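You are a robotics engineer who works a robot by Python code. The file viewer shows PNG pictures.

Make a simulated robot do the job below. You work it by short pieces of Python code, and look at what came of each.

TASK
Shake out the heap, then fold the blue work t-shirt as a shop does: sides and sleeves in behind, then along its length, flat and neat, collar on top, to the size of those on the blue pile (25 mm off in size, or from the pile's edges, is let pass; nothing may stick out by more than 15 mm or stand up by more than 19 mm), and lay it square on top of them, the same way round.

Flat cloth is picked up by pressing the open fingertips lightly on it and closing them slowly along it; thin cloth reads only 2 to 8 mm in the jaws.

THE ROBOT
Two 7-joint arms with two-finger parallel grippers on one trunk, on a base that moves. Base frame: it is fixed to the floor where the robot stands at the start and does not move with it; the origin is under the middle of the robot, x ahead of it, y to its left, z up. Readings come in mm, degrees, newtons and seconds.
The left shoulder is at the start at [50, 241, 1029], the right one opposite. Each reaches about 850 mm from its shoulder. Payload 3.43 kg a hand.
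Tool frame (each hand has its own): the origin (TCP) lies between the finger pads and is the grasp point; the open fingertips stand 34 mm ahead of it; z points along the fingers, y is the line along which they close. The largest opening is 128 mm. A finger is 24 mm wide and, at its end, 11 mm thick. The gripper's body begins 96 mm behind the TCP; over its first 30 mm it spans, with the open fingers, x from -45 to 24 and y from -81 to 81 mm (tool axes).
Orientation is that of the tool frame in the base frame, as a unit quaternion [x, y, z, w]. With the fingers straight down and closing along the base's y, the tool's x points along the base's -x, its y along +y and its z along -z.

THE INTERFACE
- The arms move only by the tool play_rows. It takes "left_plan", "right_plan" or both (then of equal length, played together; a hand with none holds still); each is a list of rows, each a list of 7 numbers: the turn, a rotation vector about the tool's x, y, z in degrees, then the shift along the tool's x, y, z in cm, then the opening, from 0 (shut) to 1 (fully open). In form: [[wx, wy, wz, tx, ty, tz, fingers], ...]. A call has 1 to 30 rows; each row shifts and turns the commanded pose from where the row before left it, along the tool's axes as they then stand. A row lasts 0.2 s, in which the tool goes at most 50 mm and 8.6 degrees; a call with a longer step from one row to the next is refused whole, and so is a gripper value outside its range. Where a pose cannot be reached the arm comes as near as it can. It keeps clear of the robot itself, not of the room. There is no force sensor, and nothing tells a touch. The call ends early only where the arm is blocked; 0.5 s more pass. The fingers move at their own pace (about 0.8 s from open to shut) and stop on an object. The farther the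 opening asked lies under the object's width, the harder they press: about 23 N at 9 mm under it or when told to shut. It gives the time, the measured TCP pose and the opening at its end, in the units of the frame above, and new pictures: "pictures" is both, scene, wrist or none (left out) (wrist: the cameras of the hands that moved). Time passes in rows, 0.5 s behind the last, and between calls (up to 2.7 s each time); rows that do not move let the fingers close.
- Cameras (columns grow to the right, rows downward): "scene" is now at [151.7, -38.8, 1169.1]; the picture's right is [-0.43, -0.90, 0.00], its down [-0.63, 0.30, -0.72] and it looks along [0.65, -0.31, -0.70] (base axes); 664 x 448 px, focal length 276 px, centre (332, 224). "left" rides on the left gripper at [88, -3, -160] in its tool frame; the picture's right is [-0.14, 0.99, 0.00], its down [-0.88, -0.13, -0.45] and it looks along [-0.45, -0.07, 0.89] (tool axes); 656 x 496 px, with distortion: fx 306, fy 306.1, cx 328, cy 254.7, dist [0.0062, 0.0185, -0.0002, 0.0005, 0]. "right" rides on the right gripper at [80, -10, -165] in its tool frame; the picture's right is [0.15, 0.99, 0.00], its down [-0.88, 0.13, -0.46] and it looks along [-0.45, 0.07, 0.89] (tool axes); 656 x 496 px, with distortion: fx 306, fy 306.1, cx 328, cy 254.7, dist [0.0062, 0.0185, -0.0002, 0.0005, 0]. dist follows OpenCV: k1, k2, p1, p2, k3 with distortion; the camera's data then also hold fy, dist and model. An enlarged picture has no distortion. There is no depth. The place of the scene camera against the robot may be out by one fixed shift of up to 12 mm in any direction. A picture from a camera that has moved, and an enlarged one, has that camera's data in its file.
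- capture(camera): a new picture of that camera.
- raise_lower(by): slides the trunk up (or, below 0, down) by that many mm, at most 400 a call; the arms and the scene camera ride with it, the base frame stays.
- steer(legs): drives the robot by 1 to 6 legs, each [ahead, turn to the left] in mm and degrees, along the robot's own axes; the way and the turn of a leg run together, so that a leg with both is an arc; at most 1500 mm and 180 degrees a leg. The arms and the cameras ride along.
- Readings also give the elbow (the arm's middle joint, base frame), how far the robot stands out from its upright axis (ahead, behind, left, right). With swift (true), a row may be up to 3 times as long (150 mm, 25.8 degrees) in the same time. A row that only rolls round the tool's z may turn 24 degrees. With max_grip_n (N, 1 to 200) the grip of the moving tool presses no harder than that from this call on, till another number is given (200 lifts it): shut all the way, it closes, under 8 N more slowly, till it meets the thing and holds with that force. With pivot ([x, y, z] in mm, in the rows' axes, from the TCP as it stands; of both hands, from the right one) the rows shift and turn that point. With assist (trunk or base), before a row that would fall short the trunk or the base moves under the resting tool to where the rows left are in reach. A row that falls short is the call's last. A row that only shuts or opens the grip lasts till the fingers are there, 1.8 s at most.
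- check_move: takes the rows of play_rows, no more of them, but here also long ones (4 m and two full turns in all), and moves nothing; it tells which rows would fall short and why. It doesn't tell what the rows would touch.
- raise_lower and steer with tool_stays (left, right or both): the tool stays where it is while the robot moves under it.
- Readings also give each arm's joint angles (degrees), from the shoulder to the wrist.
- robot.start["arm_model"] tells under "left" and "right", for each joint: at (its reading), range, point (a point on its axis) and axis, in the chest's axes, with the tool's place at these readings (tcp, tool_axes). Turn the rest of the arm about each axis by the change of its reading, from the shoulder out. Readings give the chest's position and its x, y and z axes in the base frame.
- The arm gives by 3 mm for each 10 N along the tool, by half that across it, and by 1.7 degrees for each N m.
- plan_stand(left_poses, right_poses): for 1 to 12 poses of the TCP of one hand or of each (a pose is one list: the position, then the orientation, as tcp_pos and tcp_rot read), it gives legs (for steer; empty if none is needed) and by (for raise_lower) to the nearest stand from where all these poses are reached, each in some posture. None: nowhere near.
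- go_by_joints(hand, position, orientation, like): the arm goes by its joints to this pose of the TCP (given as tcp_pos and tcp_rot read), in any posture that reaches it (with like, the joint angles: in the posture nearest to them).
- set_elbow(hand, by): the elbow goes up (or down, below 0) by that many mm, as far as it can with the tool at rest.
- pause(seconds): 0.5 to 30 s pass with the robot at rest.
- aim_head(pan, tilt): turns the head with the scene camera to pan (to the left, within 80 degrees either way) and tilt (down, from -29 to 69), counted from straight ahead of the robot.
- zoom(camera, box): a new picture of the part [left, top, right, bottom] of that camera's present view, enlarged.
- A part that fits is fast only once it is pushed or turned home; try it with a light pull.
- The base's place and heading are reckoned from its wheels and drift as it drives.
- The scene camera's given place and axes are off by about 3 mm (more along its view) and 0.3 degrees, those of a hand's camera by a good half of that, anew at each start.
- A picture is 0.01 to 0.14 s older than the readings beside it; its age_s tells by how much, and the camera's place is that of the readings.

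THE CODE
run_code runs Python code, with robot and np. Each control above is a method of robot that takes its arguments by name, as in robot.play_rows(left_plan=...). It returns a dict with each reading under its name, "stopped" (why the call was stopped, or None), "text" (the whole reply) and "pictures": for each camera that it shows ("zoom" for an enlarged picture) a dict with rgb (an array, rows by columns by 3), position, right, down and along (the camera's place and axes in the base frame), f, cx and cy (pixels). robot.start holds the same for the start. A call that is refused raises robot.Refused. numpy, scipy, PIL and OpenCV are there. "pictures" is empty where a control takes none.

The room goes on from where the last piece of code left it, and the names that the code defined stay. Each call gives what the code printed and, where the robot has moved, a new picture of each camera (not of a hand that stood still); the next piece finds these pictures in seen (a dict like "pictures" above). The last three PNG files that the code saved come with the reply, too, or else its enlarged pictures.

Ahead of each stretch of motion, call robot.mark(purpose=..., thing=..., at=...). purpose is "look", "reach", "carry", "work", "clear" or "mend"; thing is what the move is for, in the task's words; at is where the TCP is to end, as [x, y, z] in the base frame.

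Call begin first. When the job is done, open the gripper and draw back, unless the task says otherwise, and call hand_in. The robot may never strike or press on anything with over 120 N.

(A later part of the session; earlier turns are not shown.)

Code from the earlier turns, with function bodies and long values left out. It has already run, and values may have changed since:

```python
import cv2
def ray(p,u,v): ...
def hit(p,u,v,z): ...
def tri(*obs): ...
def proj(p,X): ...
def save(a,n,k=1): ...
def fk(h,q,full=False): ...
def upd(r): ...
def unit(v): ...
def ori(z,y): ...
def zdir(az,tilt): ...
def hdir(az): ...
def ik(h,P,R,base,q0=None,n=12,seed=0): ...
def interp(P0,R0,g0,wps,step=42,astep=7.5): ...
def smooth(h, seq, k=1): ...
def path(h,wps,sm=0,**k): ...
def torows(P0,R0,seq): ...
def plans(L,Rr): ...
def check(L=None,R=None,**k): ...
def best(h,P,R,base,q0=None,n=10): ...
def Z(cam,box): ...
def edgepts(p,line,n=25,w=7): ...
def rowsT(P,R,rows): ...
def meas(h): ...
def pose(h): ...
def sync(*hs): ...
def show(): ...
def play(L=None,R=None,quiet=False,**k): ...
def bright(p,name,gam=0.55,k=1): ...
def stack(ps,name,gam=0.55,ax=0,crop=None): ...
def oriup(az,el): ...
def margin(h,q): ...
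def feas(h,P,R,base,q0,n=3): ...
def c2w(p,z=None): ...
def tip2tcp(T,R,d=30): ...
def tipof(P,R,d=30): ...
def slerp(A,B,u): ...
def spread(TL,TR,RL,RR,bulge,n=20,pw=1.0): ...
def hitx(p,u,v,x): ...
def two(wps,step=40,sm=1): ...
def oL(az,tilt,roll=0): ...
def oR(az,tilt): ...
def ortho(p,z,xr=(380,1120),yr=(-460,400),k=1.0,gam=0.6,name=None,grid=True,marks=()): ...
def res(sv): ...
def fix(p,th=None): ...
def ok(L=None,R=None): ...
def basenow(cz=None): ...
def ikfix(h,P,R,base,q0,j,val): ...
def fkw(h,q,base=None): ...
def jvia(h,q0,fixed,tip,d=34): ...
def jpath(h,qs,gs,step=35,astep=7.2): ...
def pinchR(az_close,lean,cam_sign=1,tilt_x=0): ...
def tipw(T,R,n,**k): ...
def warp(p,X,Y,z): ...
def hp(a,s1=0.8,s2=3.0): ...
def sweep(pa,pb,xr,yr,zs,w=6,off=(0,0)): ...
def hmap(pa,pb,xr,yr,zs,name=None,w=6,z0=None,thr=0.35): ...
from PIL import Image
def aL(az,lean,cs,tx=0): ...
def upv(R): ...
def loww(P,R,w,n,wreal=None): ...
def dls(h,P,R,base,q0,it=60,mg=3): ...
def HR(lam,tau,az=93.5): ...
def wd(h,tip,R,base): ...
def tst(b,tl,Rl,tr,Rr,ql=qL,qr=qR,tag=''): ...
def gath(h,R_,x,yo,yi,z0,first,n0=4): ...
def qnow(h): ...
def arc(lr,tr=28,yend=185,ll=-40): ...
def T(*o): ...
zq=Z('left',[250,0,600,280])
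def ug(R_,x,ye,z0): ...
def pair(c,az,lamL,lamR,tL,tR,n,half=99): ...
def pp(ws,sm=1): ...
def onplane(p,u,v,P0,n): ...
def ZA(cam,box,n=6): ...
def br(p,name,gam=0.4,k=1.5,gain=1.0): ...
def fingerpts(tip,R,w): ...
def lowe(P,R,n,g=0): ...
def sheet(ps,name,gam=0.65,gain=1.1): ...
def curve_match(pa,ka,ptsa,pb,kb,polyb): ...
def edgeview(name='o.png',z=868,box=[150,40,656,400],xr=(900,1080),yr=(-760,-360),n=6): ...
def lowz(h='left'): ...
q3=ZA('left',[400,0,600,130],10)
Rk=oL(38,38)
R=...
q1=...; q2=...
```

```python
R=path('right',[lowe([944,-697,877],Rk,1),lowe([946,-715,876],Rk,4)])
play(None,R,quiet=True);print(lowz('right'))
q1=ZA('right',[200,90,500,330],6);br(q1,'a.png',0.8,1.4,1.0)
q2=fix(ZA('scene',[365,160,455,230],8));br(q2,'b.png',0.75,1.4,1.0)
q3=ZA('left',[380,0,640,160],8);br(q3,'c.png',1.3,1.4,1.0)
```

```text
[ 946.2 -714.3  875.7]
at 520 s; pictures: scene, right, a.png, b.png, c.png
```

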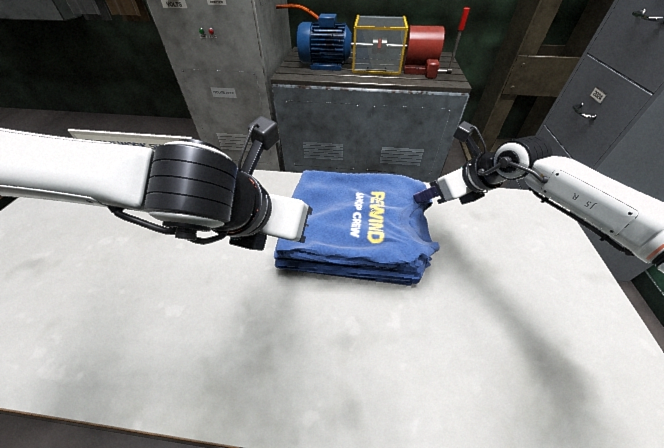

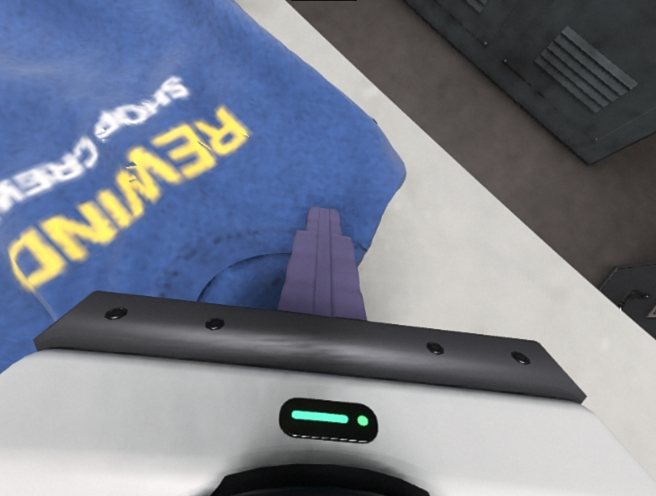

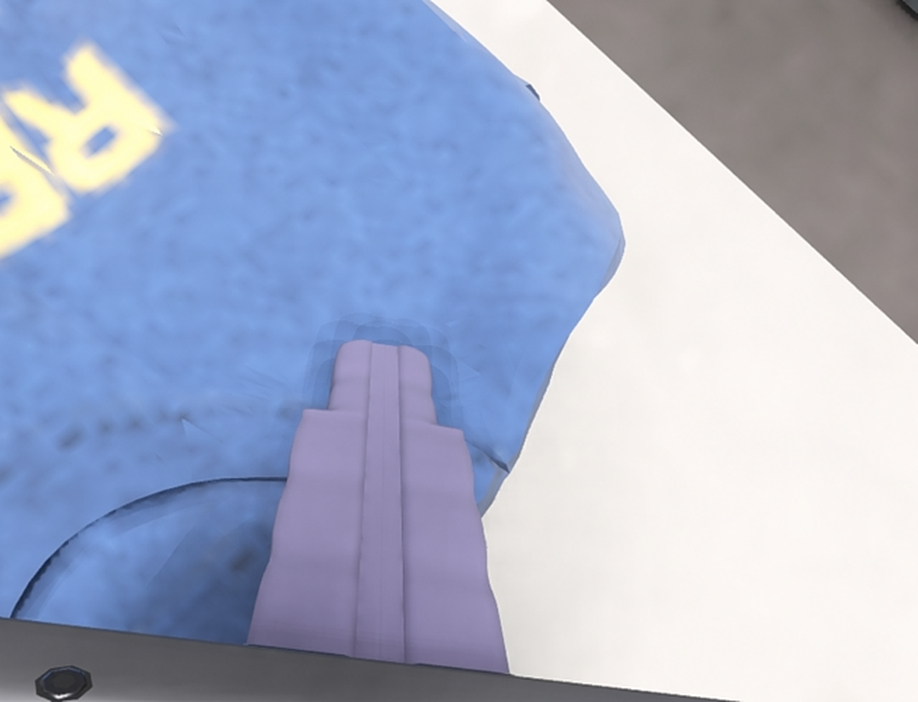

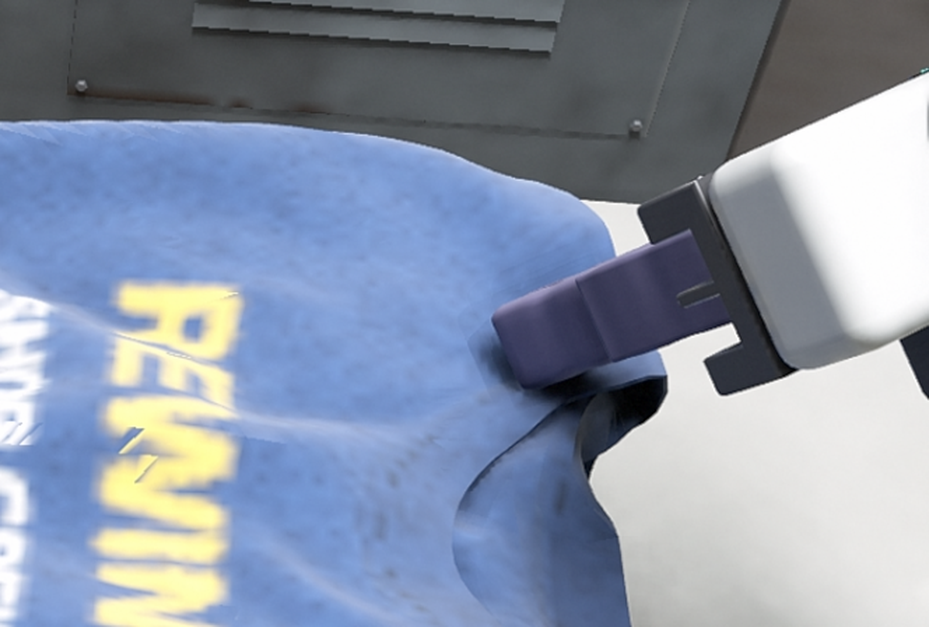

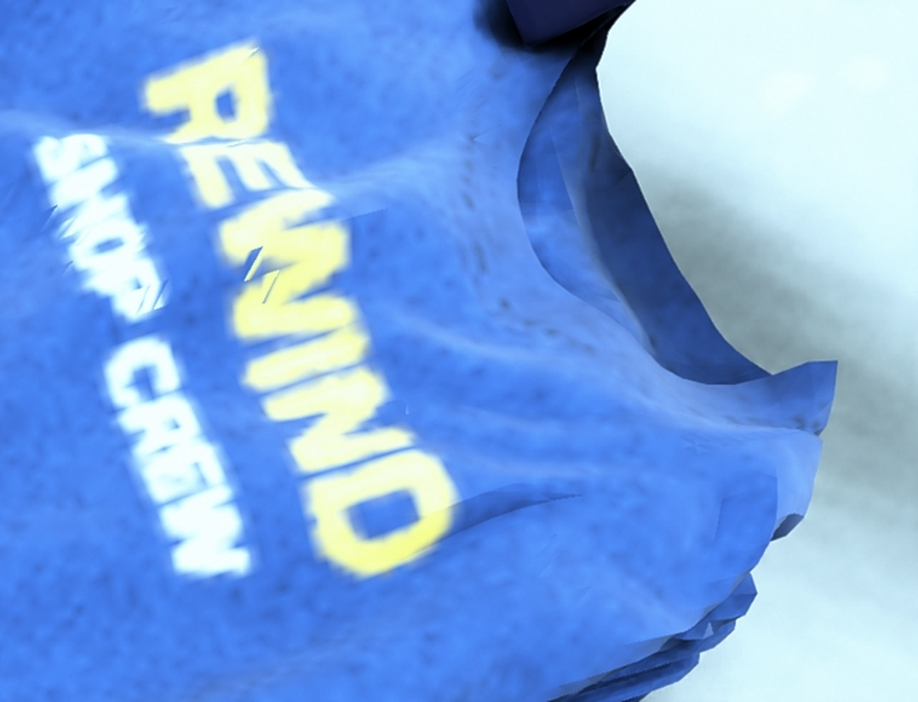

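```python
robot.mark(purpose='look',thing='folded t-shirt on the pile',at=[785,-720,1012])
R=path('right',[lowe([947,-720,877],Rk,1),lowe([946,-721,895],Rk,2),lowe([925,-722,935],Rk,2),tipw([805,-715,985],oL(18,39),5)])
L=path('left',[tipw([735,-450,980],oL(-10,36),3),tipw([805,-450,985],oL(-16,39),7)])
print(ok(L,R))
if ok(L,R)[0]:
    play(L,R,quiet=True)
    pa=ZA('left',[170,20,656,370],10);pb=ZA('right',[0,0,486,350],10)
    H,X,Y=hmap(pa,pb,(720,1070),(-780,-360),list(np.arange(850,925,1.5)),name='h.png',z0=(856,916))
    br(pa,'l.png',1.2,1.3,1.0);br(pb,'r.png',0.9,1.3,1.0)
    print(np.nanpercentile(H[50:300,50:360]-856,[5,25,50,75,95]))
```

```text
(True, 'every row is in reach')
offset 6.0 score 0.86 valid 0.37
[-3.  12.  31.5 52.5 67.5]
at 522 s; pictures: scene, right, left, h.png, l.png, r.png
```

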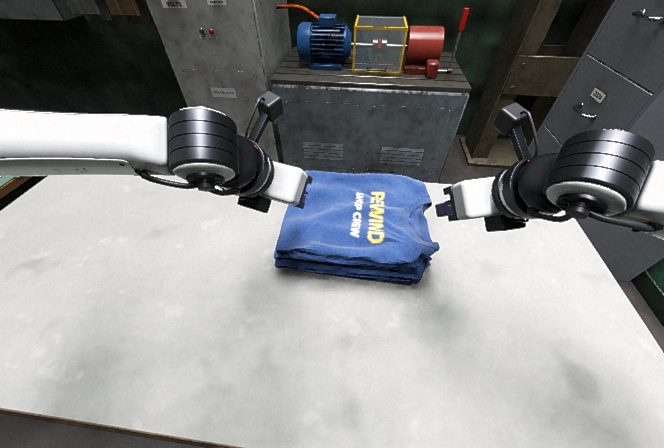

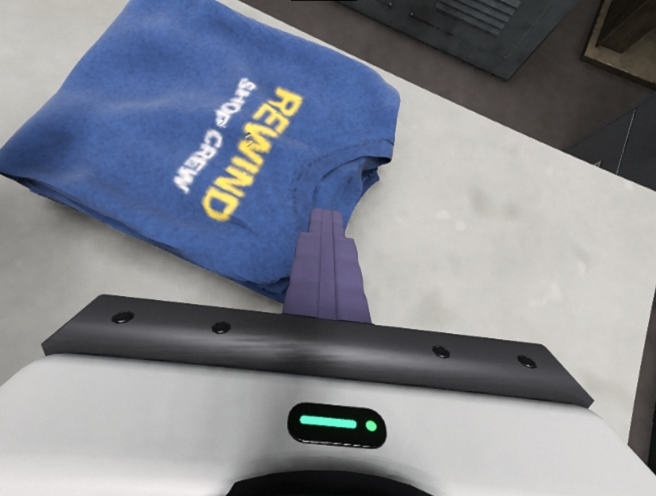

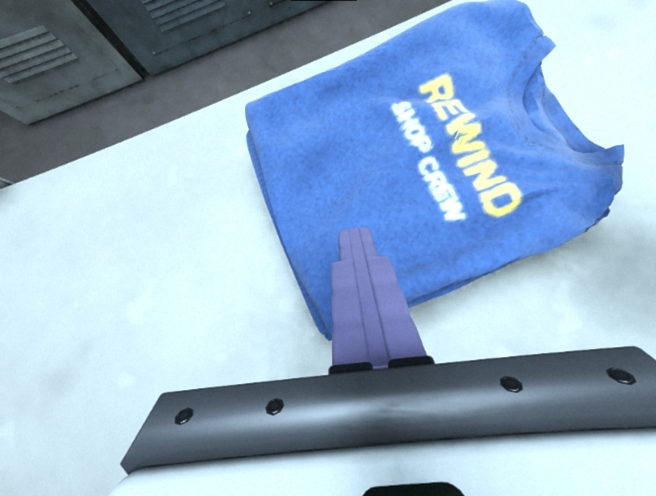

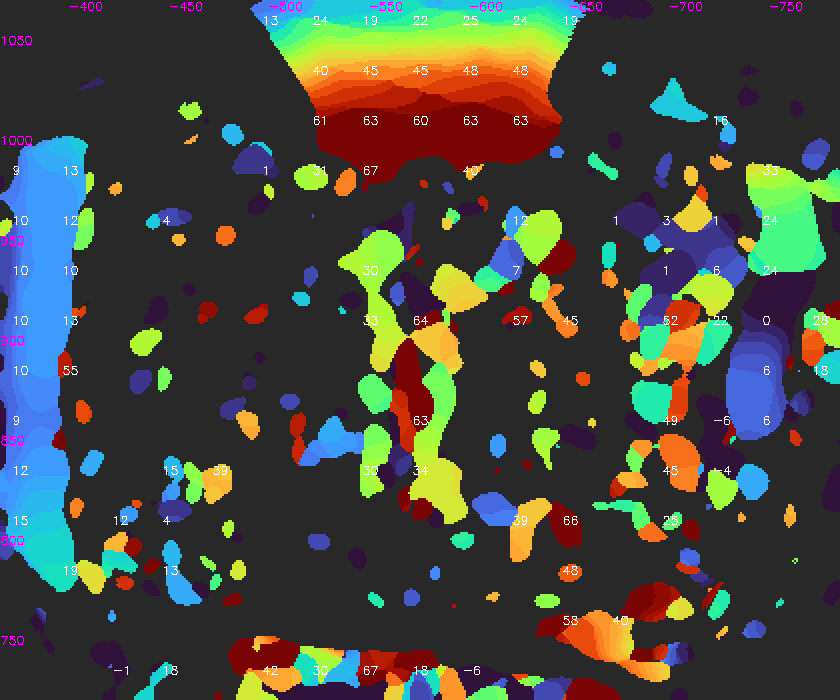

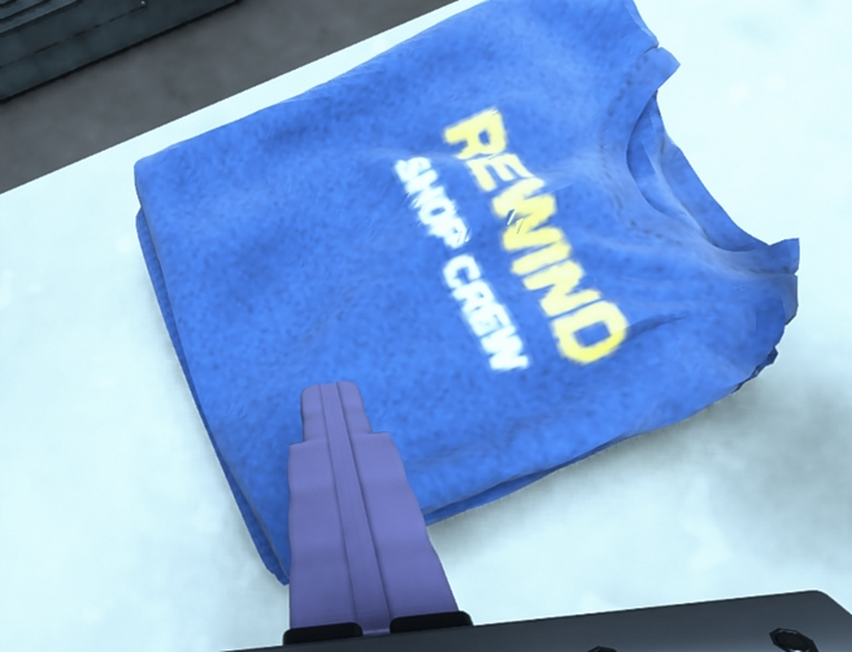

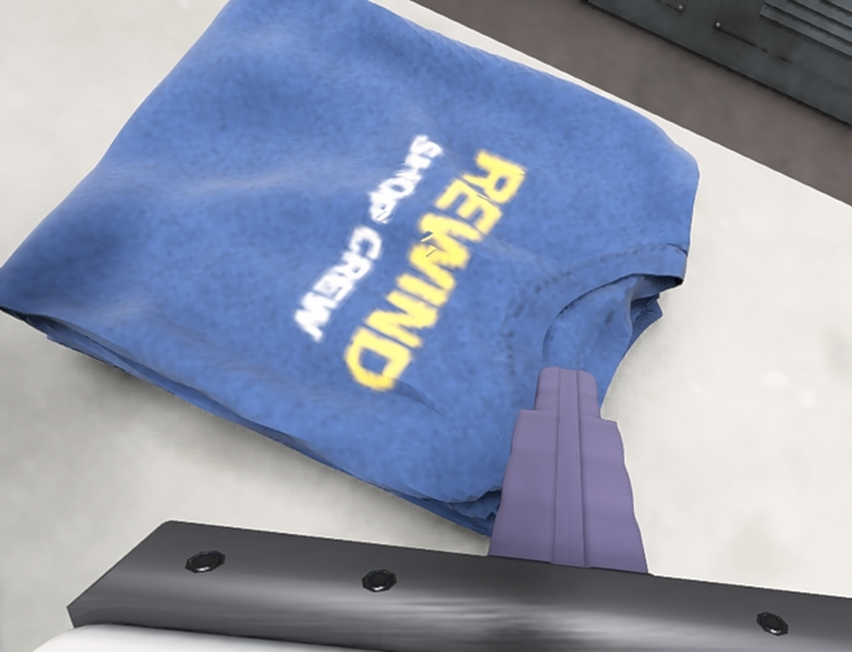

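```python
def hmap2(pa,pb,xr=(720,1070),yr=(-780,-360),zs=None,name='h.png',w=6,thr=0.35,inner=((820,980),(-660,-480))):
    zs=list(np.arange(852,915,1.5)) if zs is None else zs
    ctr=np.array([np.mean(xr),np.mean(yr),np.mean(zs)]);e=(pa['position']-ctr)[:2]/(pa['position']-ctr)[2]-(pb['position']-ctr)[:2]/(pb['position']-ctr)[2];n=np.array([-e[1],e[0]])/np.linalg.norm(e)
    sc=[(sweep(pa,pb,inner[0],inner[1],zs[::2],w,n*t)[0].max(0).mean(),t) for t in np.arange(-4,4.1,0.5)];t=max(sc)[1]
    C,X,Y=sweep(pa,pb,xr,yr,zs,w,n*t);H=np.array(zs)[C.argmax(0)].astype(float);Q=C.max(0);H[Q<thr]=np.nan
    print('offset',t,'score %.2f'%max(sc)[0])
    lo,hi=856,916;im=cv2.applyColorMap(np.clip(np.nan_to_num((H-lo)/(hi-lo))*255,0,255).astype(np.uint8),cv2.COLORMAP_TURBO)[:,:,::-1].copy();im[np.isnan(H)]=40
    K=2;im=cv2.resize(im,None,fx=K,fy=K,interpolation=cv2.INTER_NEAREST)
    for i in range(10,H.shape[0],20):
        for j in range(10,H.shape[1],20):
            if not np.isnan(H[i,j]): cv2.putText(im,'%d'%(H[i,j]-lo),(j*K-8,i*K+4),0,0.4,(0,0,0),1)
    for x in range(int(np.ceil(xr[0]/50)*50),xr[1],50): cv2.putText(im,str(x),(0,int((xr[1]-x)*K)+4),0,0.4,(255,0,255),1)
    for y in range(int(np.ceil(yr[0]/50)*50),yr[1],50): cv2.putText(im,str(y),(int((yr[1]-y)*K)-12,10),0,0.4,(255,0,255),1)
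    Image.fromarray(im).save(name);return H,X,Y
pa=ZA('left',[200,0,656,345],14);pb=ZA('right',[0,0,430,325],14)
H,X,Y=hmap2(pa,pb)
m=(X>760)&(X<1025)&(Y<-410)&(Y>-690);print(np.nanpercentile(H[m]-856,[5,25,50,75,95]),np.isfinite(H[m]).mean())
u8=lambda p:dict(p,rgb=np.clip(p['rgb'],0,255).astype(np.uint8))
ortho(u8(pa),884,(700,1080),(-800,-340),k=2,gam=1.3,name='o.png');ortho(u8(pb),884,(700,1080),(-800,-340),k=2,gam=0.9,name='o2.png');print(pa['position'],pb['position'])
```

```text
offset 1.0 score 0.68
[15.5 24.5 29.  33.5 39.5] 0.8945503421309873
[ 758.6 -430.9 1192.4] [ 739.3 -726.4 1189.4]
at 522 s; pictures: h.png, o.png, o2.png
```

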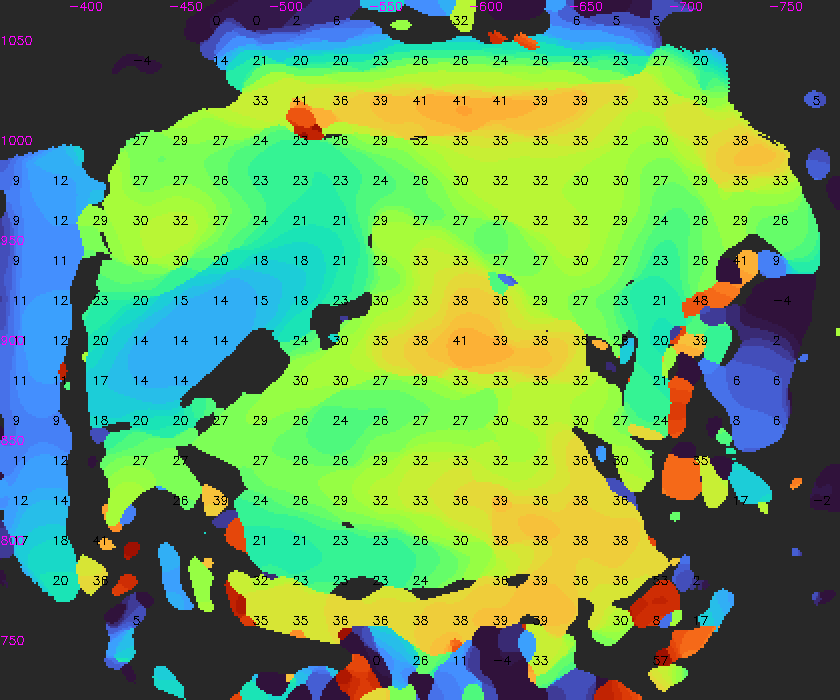

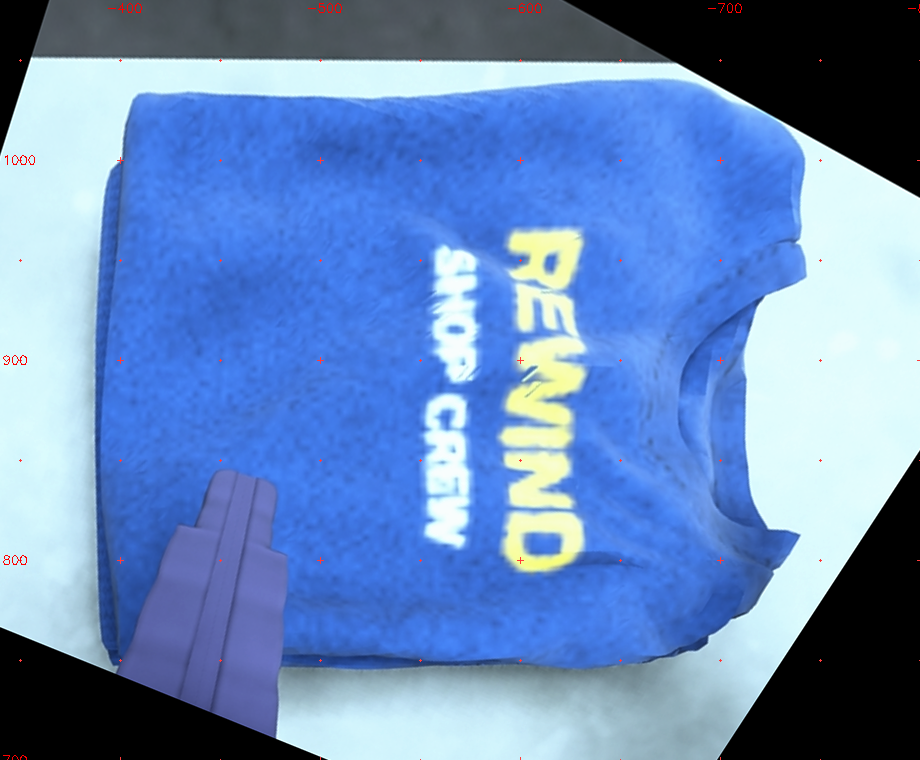

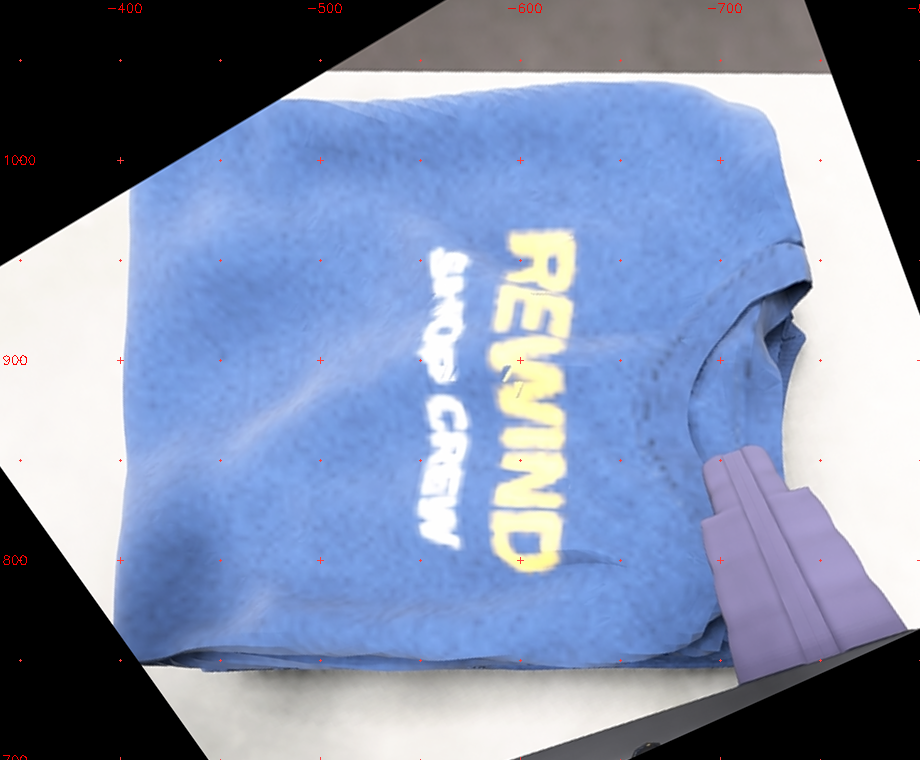

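```python
n1=u8(ZA('right',[0,140,310,320],8));ortho(n1,875,(725,800),(-740,-380),k=3.5,gam=0.8,name='a.png')
n2=u8(ZA('left',[380,130,656,340],8));ortho(n2,875,(725,800),(-740,-380),k=3.5,gam=1.2,name='b.png')
ps=fix(ZA('scene',[265,215,455,295],10));br(ps,'s.png',0.7,1.8,1.0)
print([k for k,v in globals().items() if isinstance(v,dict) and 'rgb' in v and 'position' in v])
```

```text
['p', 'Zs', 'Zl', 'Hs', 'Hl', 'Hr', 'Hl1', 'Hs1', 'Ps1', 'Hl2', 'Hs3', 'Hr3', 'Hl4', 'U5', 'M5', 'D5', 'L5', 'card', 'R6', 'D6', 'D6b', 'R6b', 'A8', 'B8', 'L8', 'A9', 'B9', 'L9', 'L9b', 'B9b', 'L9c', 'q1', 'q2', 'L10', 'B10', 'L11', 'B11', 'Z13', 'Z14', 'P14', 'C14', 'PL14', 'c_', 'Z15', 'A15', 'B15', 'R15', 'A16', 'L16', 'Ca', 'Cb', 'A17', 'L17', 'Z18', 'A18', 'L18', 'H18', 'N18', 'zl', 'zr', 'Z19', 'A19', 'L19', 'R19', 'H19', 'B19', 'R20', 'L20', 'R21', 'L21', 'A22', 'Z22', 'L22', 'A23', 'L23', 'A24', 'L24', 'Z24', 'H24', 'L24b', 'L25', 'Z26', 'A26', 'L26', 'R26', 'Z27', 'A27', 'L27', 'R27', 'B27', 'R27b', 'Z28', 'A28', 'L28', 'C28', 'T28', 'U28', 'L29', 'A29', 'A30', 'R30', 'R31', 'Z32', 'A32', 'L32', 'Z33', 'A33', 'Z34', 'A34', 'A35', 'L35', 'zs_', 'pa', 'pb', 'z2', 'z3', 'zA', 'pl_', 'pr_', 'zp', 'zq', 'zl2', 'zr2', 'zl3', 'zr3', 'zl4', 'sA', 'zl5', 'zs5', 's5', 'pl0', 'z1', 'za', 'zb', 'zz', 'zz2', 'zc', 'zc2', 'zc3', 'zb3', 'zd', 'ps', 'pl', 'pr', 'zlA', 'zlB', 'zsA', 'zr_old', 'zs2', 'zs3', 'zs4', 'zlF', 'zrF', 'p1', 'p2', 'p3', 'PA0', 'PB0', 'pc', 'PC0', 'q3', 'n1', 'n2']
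at 522 s; pictures: a.png, b.png, s.png
```

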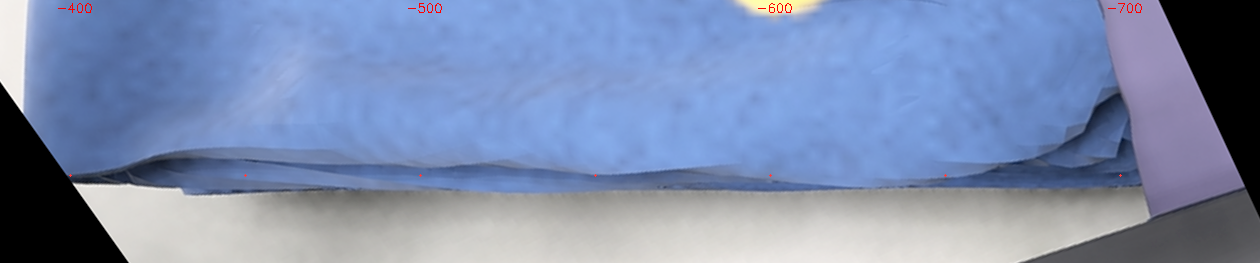

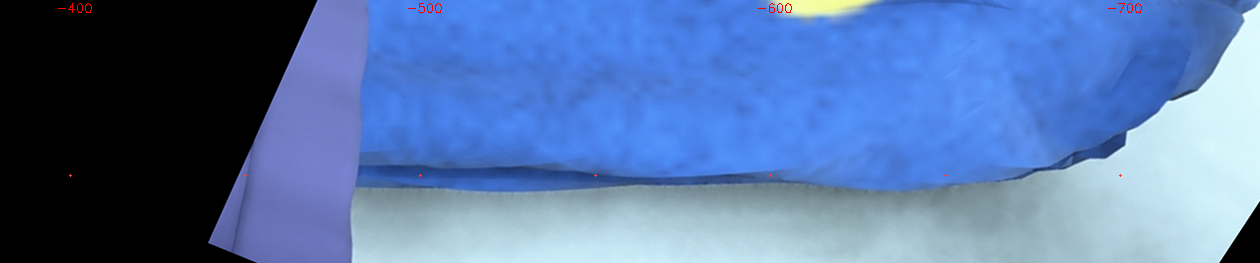

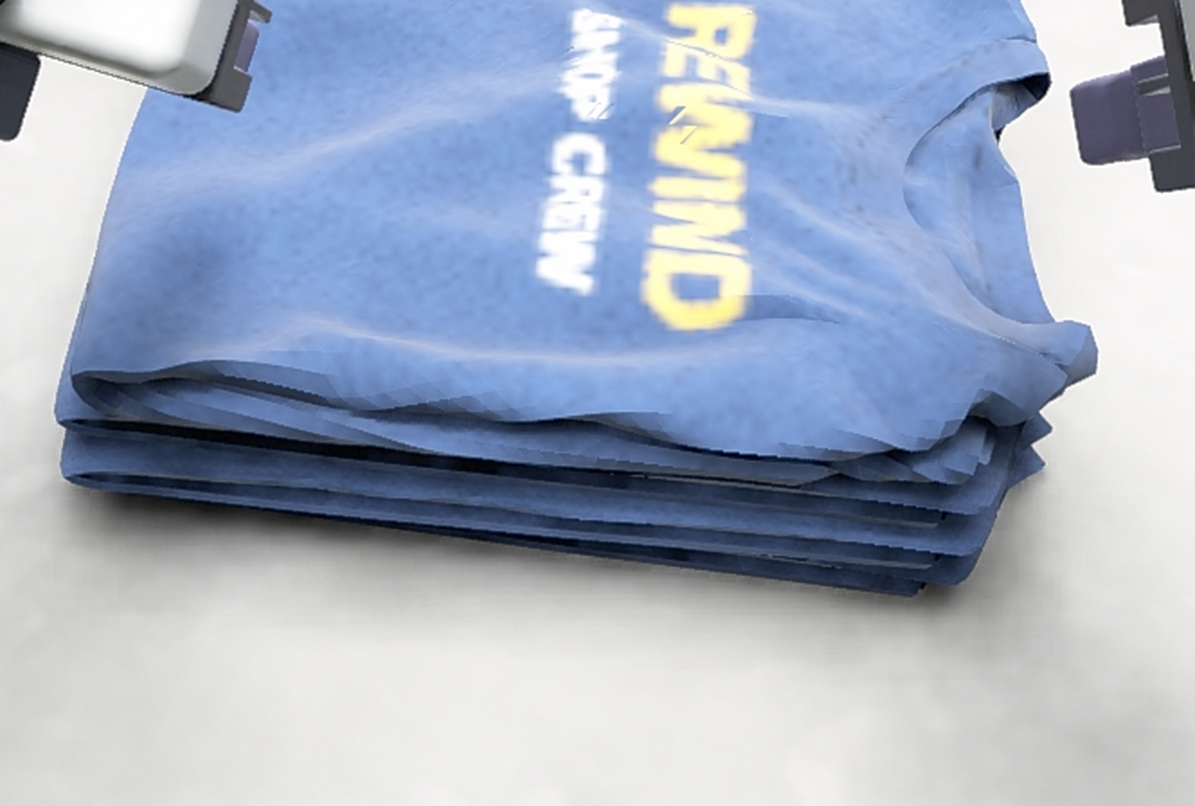

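```python
P4=np.array([[748,-390,856],[1024,-390,856],[1024,-720,856],[748,-720,856.]])
names=[];tiles=[]
for k,v in list(globals().items()):
    if isinstance(v,dict) and 'rgb' in v and 'position' in v:
        try:
            uv,dz=proj(v,P4);h,w=v['rgb'].shape[:2]
            ins=((uv[:,0]>0)&(uv[:,0]<w)&(uv[:,1]>0)&(uv[:,1]<h)&(dz>0)).sum()
            if ins>=3:
                im=ortho(u8(v),856,(700,1080),(-780,-340),k=0.5,gam=0.8,grid=False);cv2.putText(im,k,(2,12),0,0.45,(255,0,0),1);tiles.append(im);names.append((k,v['position'].round().tolist()))
        except Exception as e: pass
print(names)
n=len(tiles);c=6;r=-(-n//c);tiles+=[tiles[0]*0]*(r*c-n)
Image.fromarray(np.vstack([np.hstack(tiles[i*c:(i+1)*c]) for i in range(r)])).save('m.png')
```

```text
[('p', [386.0, 62.0, 1246.0]), ('Zs', [152.0, -39.0, 1169.0]), ('Zl', [386.0, 62.0, 1246.0]), ('Ps1', [247.0, -126.0, 1364.0]), ('L5', [629.0, -40.0, 1719.0]), ('L8', [611.0, 202.0, 1588.0]), ('B9', [282.0, -85.0, 1378.0]), ('L9', [578.0, 179.0, 1165.0]), ('Z13', [318.0, -28.0, 1352.0]), ('Z14', [400.0, -28.0, 1353.0]), ('P14', [400.0, -28.0, 1353.0]), ('c_', [404.0, -28.0, 1350.0]), ('Z15', [404.0, -28.0, 1350.0]), ('Z18', [404.0, -28.0, 1350.0]), ('Z19', [355.0, -28.0, 1350.0]), ('Z22', [355.0, -28.0, 1351.0]), ('pa', [759.0, -431.0, 1192.0]), ('pb', [739.0, -726.0, 1189.0]), ('zA', [403.0, -585.0, 1353.0]), ('zq', [881.0, -306.0, 1273.0]), ('sA', [381.0, -389.0, 1371.0]), ('zz', [800.0, -997.0, 1107.0]), ('zz2', [800.0, -997.0, 1107.0]), ('pl', [730.0, -554.0, 1194.0]), ('zlF', [730.0, -554.0, 1194.0]), ('PA0', [730.0, -554.0, 1194.0])]
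at 522 s; pictures: m.png
```

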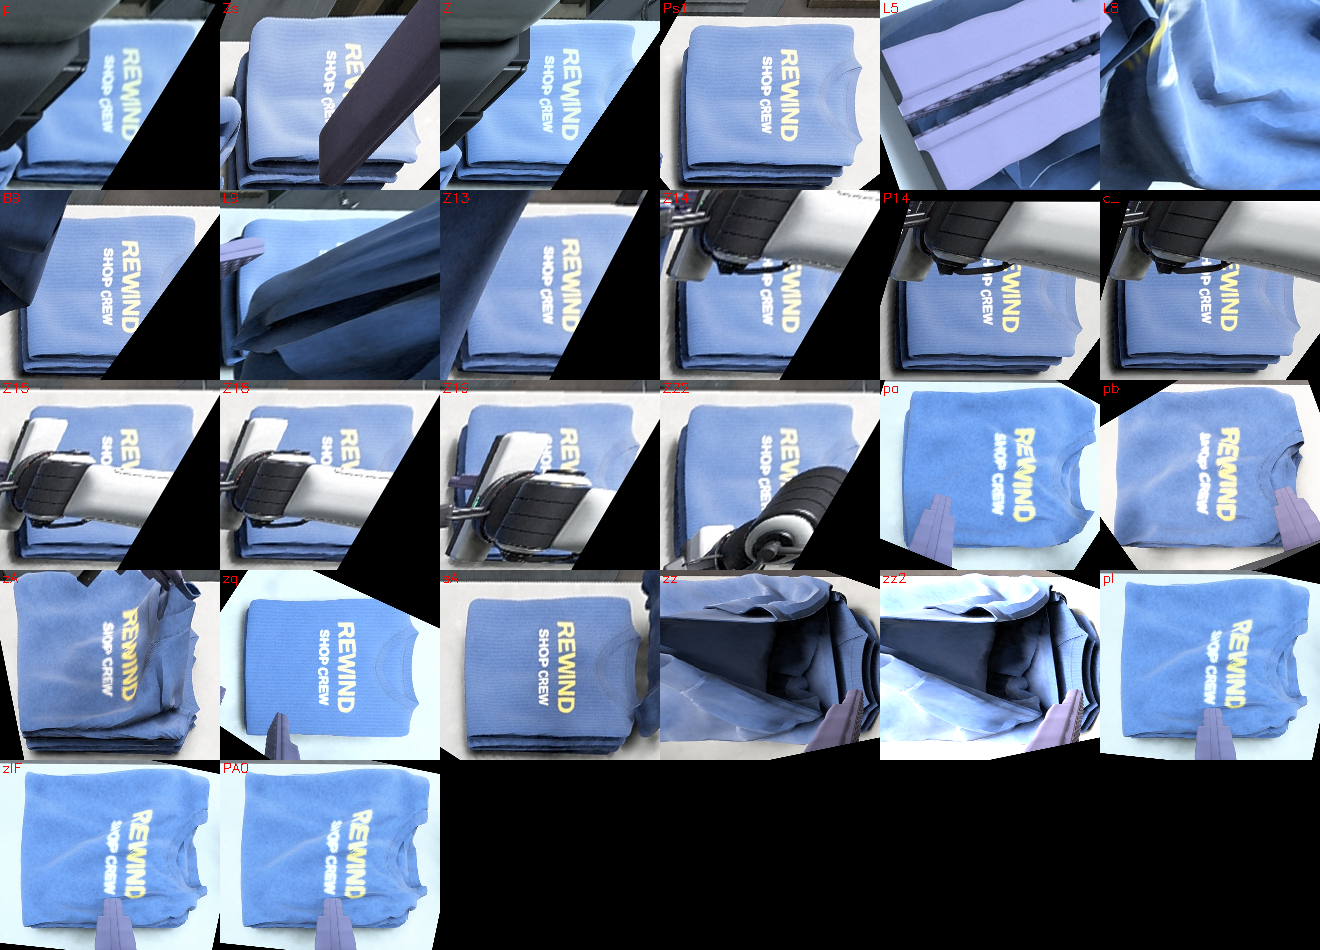

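```python
im=ortho(u8(zq),850,(700,1080),(-800,-340),k=2,gam=1.2,name='a.png')
g=im.astype(float);mask=(g[:,:,0]<170)&(g[:,:,2]>g[:,:,0]+40)
for y in (-500,-550,-600,-650,-690):
    j=int((-340-y)*2)+3;ii=np.where(mask[:,j])[0];print(y,1080-ii.min()/2,1080-ii.max()/2,(ii.max()-ii.min())/2)
for x in (780,820,885,950,1000):
    i=int((1080-x)*2)+3;jj=np.where(mask[i])[0];print('x',x,-340-jj.min()/2,-340-jj.max()/2)
```

```text
-500 1020.5 700.5 320.0
-550 1022.0 743.5 278.5
-600 1025.5 745.5 280.0
-650 1026.5 745.5 281.0
-690 1008.0 744.5 263.5
x 780 -375.5 -726.0
x 820 -340.0 -741.0
x 885 -375.0 -728.0
x 950 -375.5 -739.0
x 1000 -381.5 -712.5
at 522 s; pictures: a.png
```

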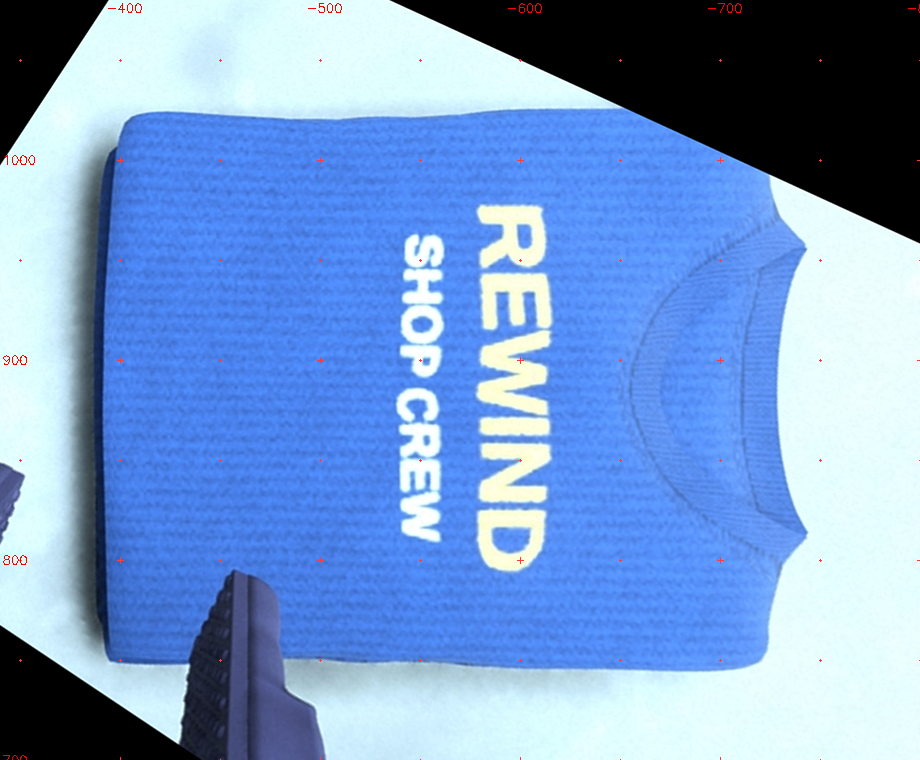

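```python
q1=ZA('right',[290,100,430,220],10);br(q1,'a.png',0.8,1.4,1.0)
q2=fix(ZA('scene',[385,185,450,275],12));br(q2,'b.png',0.75,1.6,1.0)
q3=ZA('left',[490,10,656,240],10);br(q3,'c.png',1.3,1.5,1.0)
```

```text
at 522 s; pictures: a.png, b.png, c.png
```

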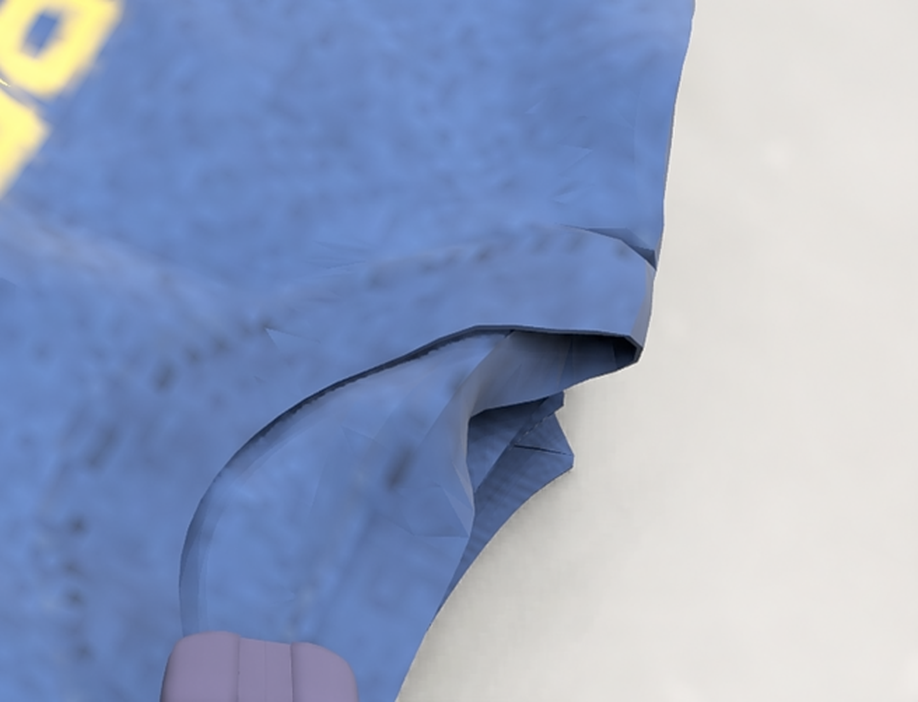

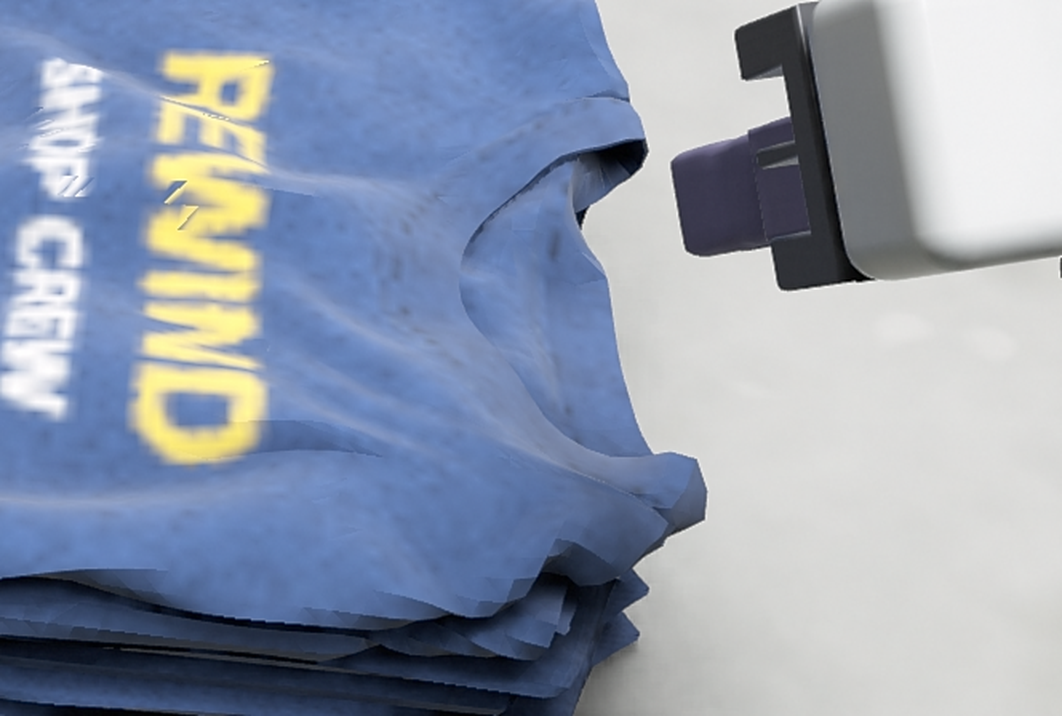

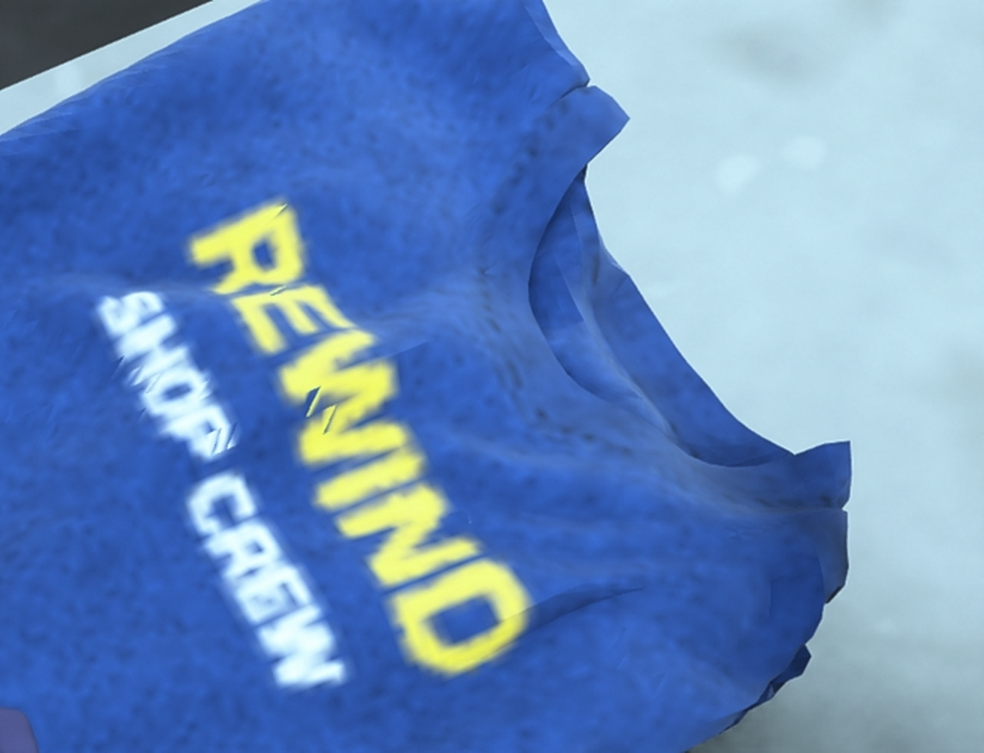

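```python
print('far band apex',T((q1,1.4,478,326),(q3,1.5,587,165)))
print('far neck pt',T((q1,1.4,641,346),(q3,1.5,629,118)))
print('far band back',T((q1,1.4,655,262),(q3,1.5,590,85)))
print('back neck kink',T((q1,1.4,470,537),(q3,1.5,630,277)))
print('near neck pt',T((q2,1.6,697,460),(q3,1.5,850,441)))
print('near band back',T((q2,1.6,667,520),(q3,1.5,846,510)))
print('near shoulder wave',T((q2,1.6,556,540),(q3,1.5,822,600)))
```

```text
far band apex (array([ 927., -716.,  890.]), [1.4, 1.4])
far neck pt (array([ 943., -746.,  881.]), [0.8, 0.8])
far band back (array([ 960., -741.,  881.]), [0.4, 0.4])
back neck kink (array([ 899., -731.,  864.]), [0.2, 0.2])
near neck pt (array([ 813., -741.,  883.]), [0.1, 0.1])
near band back (array([ 795., -732.,  879.]), [0.2, 0.2])
near shoulder wave (array([ 772., -697.,  894.]), [0.1, 0.1])
at 522 s; pictures: none, as the robot has not moved
```

```python
robot.mark(purpose='clear',thing='folded blue work t-shirt on the pile',at=[670,-330,1070])
L=path('left',[tipw([690,-330,1040],oL(-12,38),7,g=1.0)])
R=path('right',[tipw([690,-815,1040],oL(14,38),7,g=1.0)])
print(ok(L,R))
if ok(L,R)[0]:
    play(L,R)
    ps=ZA('scene',[255,150,465,300],8);br(ps,'s.png',0.75,1.5,1.0)
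```

```text
(True, 'every row is in reach')
left rows 7 err [ 0.8  0.2 -0.3] deg 0.4
right rows 7 err [ 0.3  1.4 -1.4] deg 0.4
left [ 670.3 -325.4 1066.5] z [0.6, -0.13, -0.79] y [-0.21, -0.98, -0.0] w 128.0 q [106.6, 73.8, -98.8, 140.6, -113.2, 68.5, 58.0] elb [381.0, -31.0, 1244.0]
right [ 670.  -818.7 1065.4] z [0.6, 0.15, -0.78] y [0.24, -0.97, -0.0] w 127.8 q [70.6, 81.3, -60.6, 143.3, -113.1, 73.5, 51.8] elb [378.0, -1110.0, 1205.0]
t 524.2 base [246.6, -566.1, 1.7] chest [246.8, -569.5, 1216.8] head [5.0, 47.0]
at 524 s; pictures: scene, right, left, s.png
```

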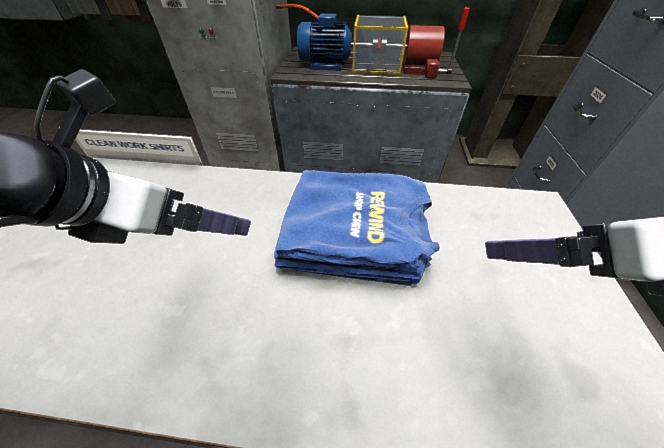

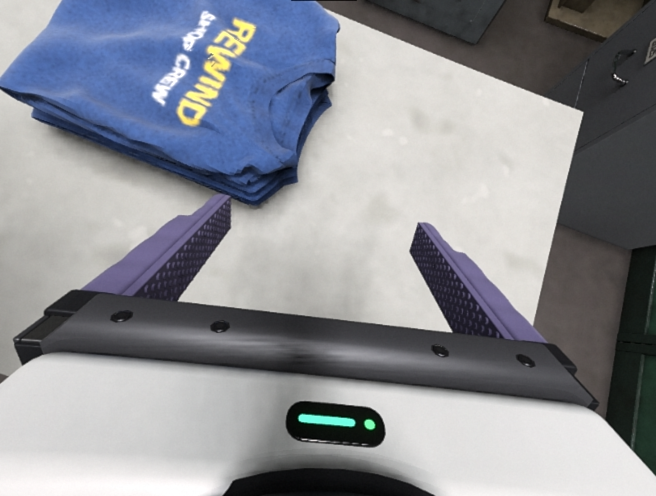

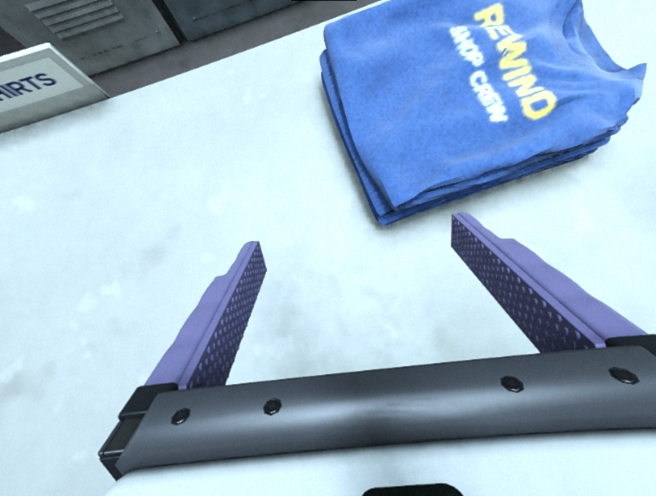

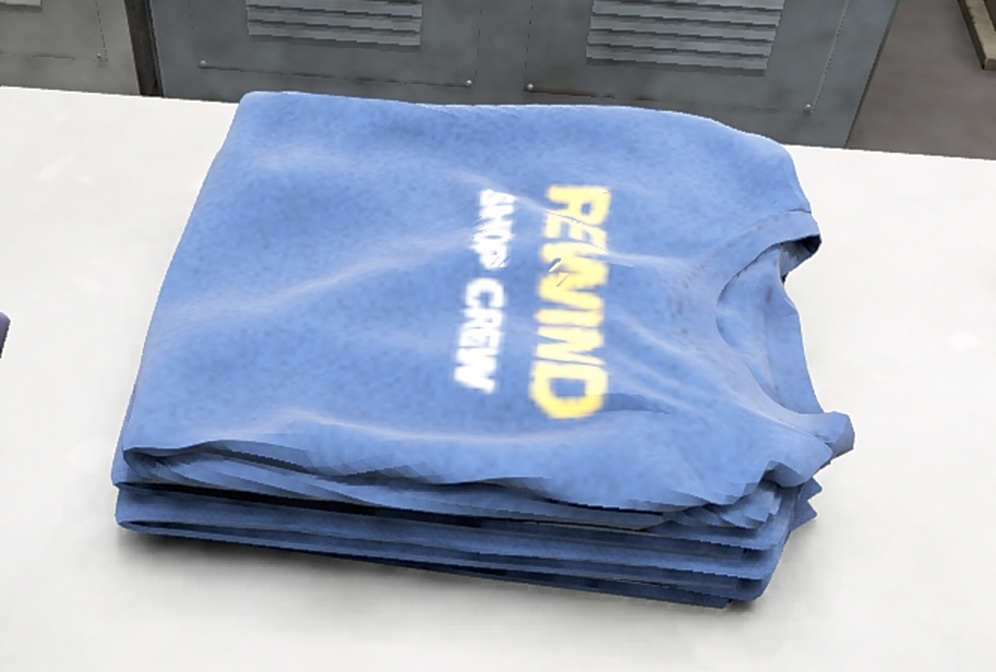

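Request:
hand_in()

```text
Handed in.
```

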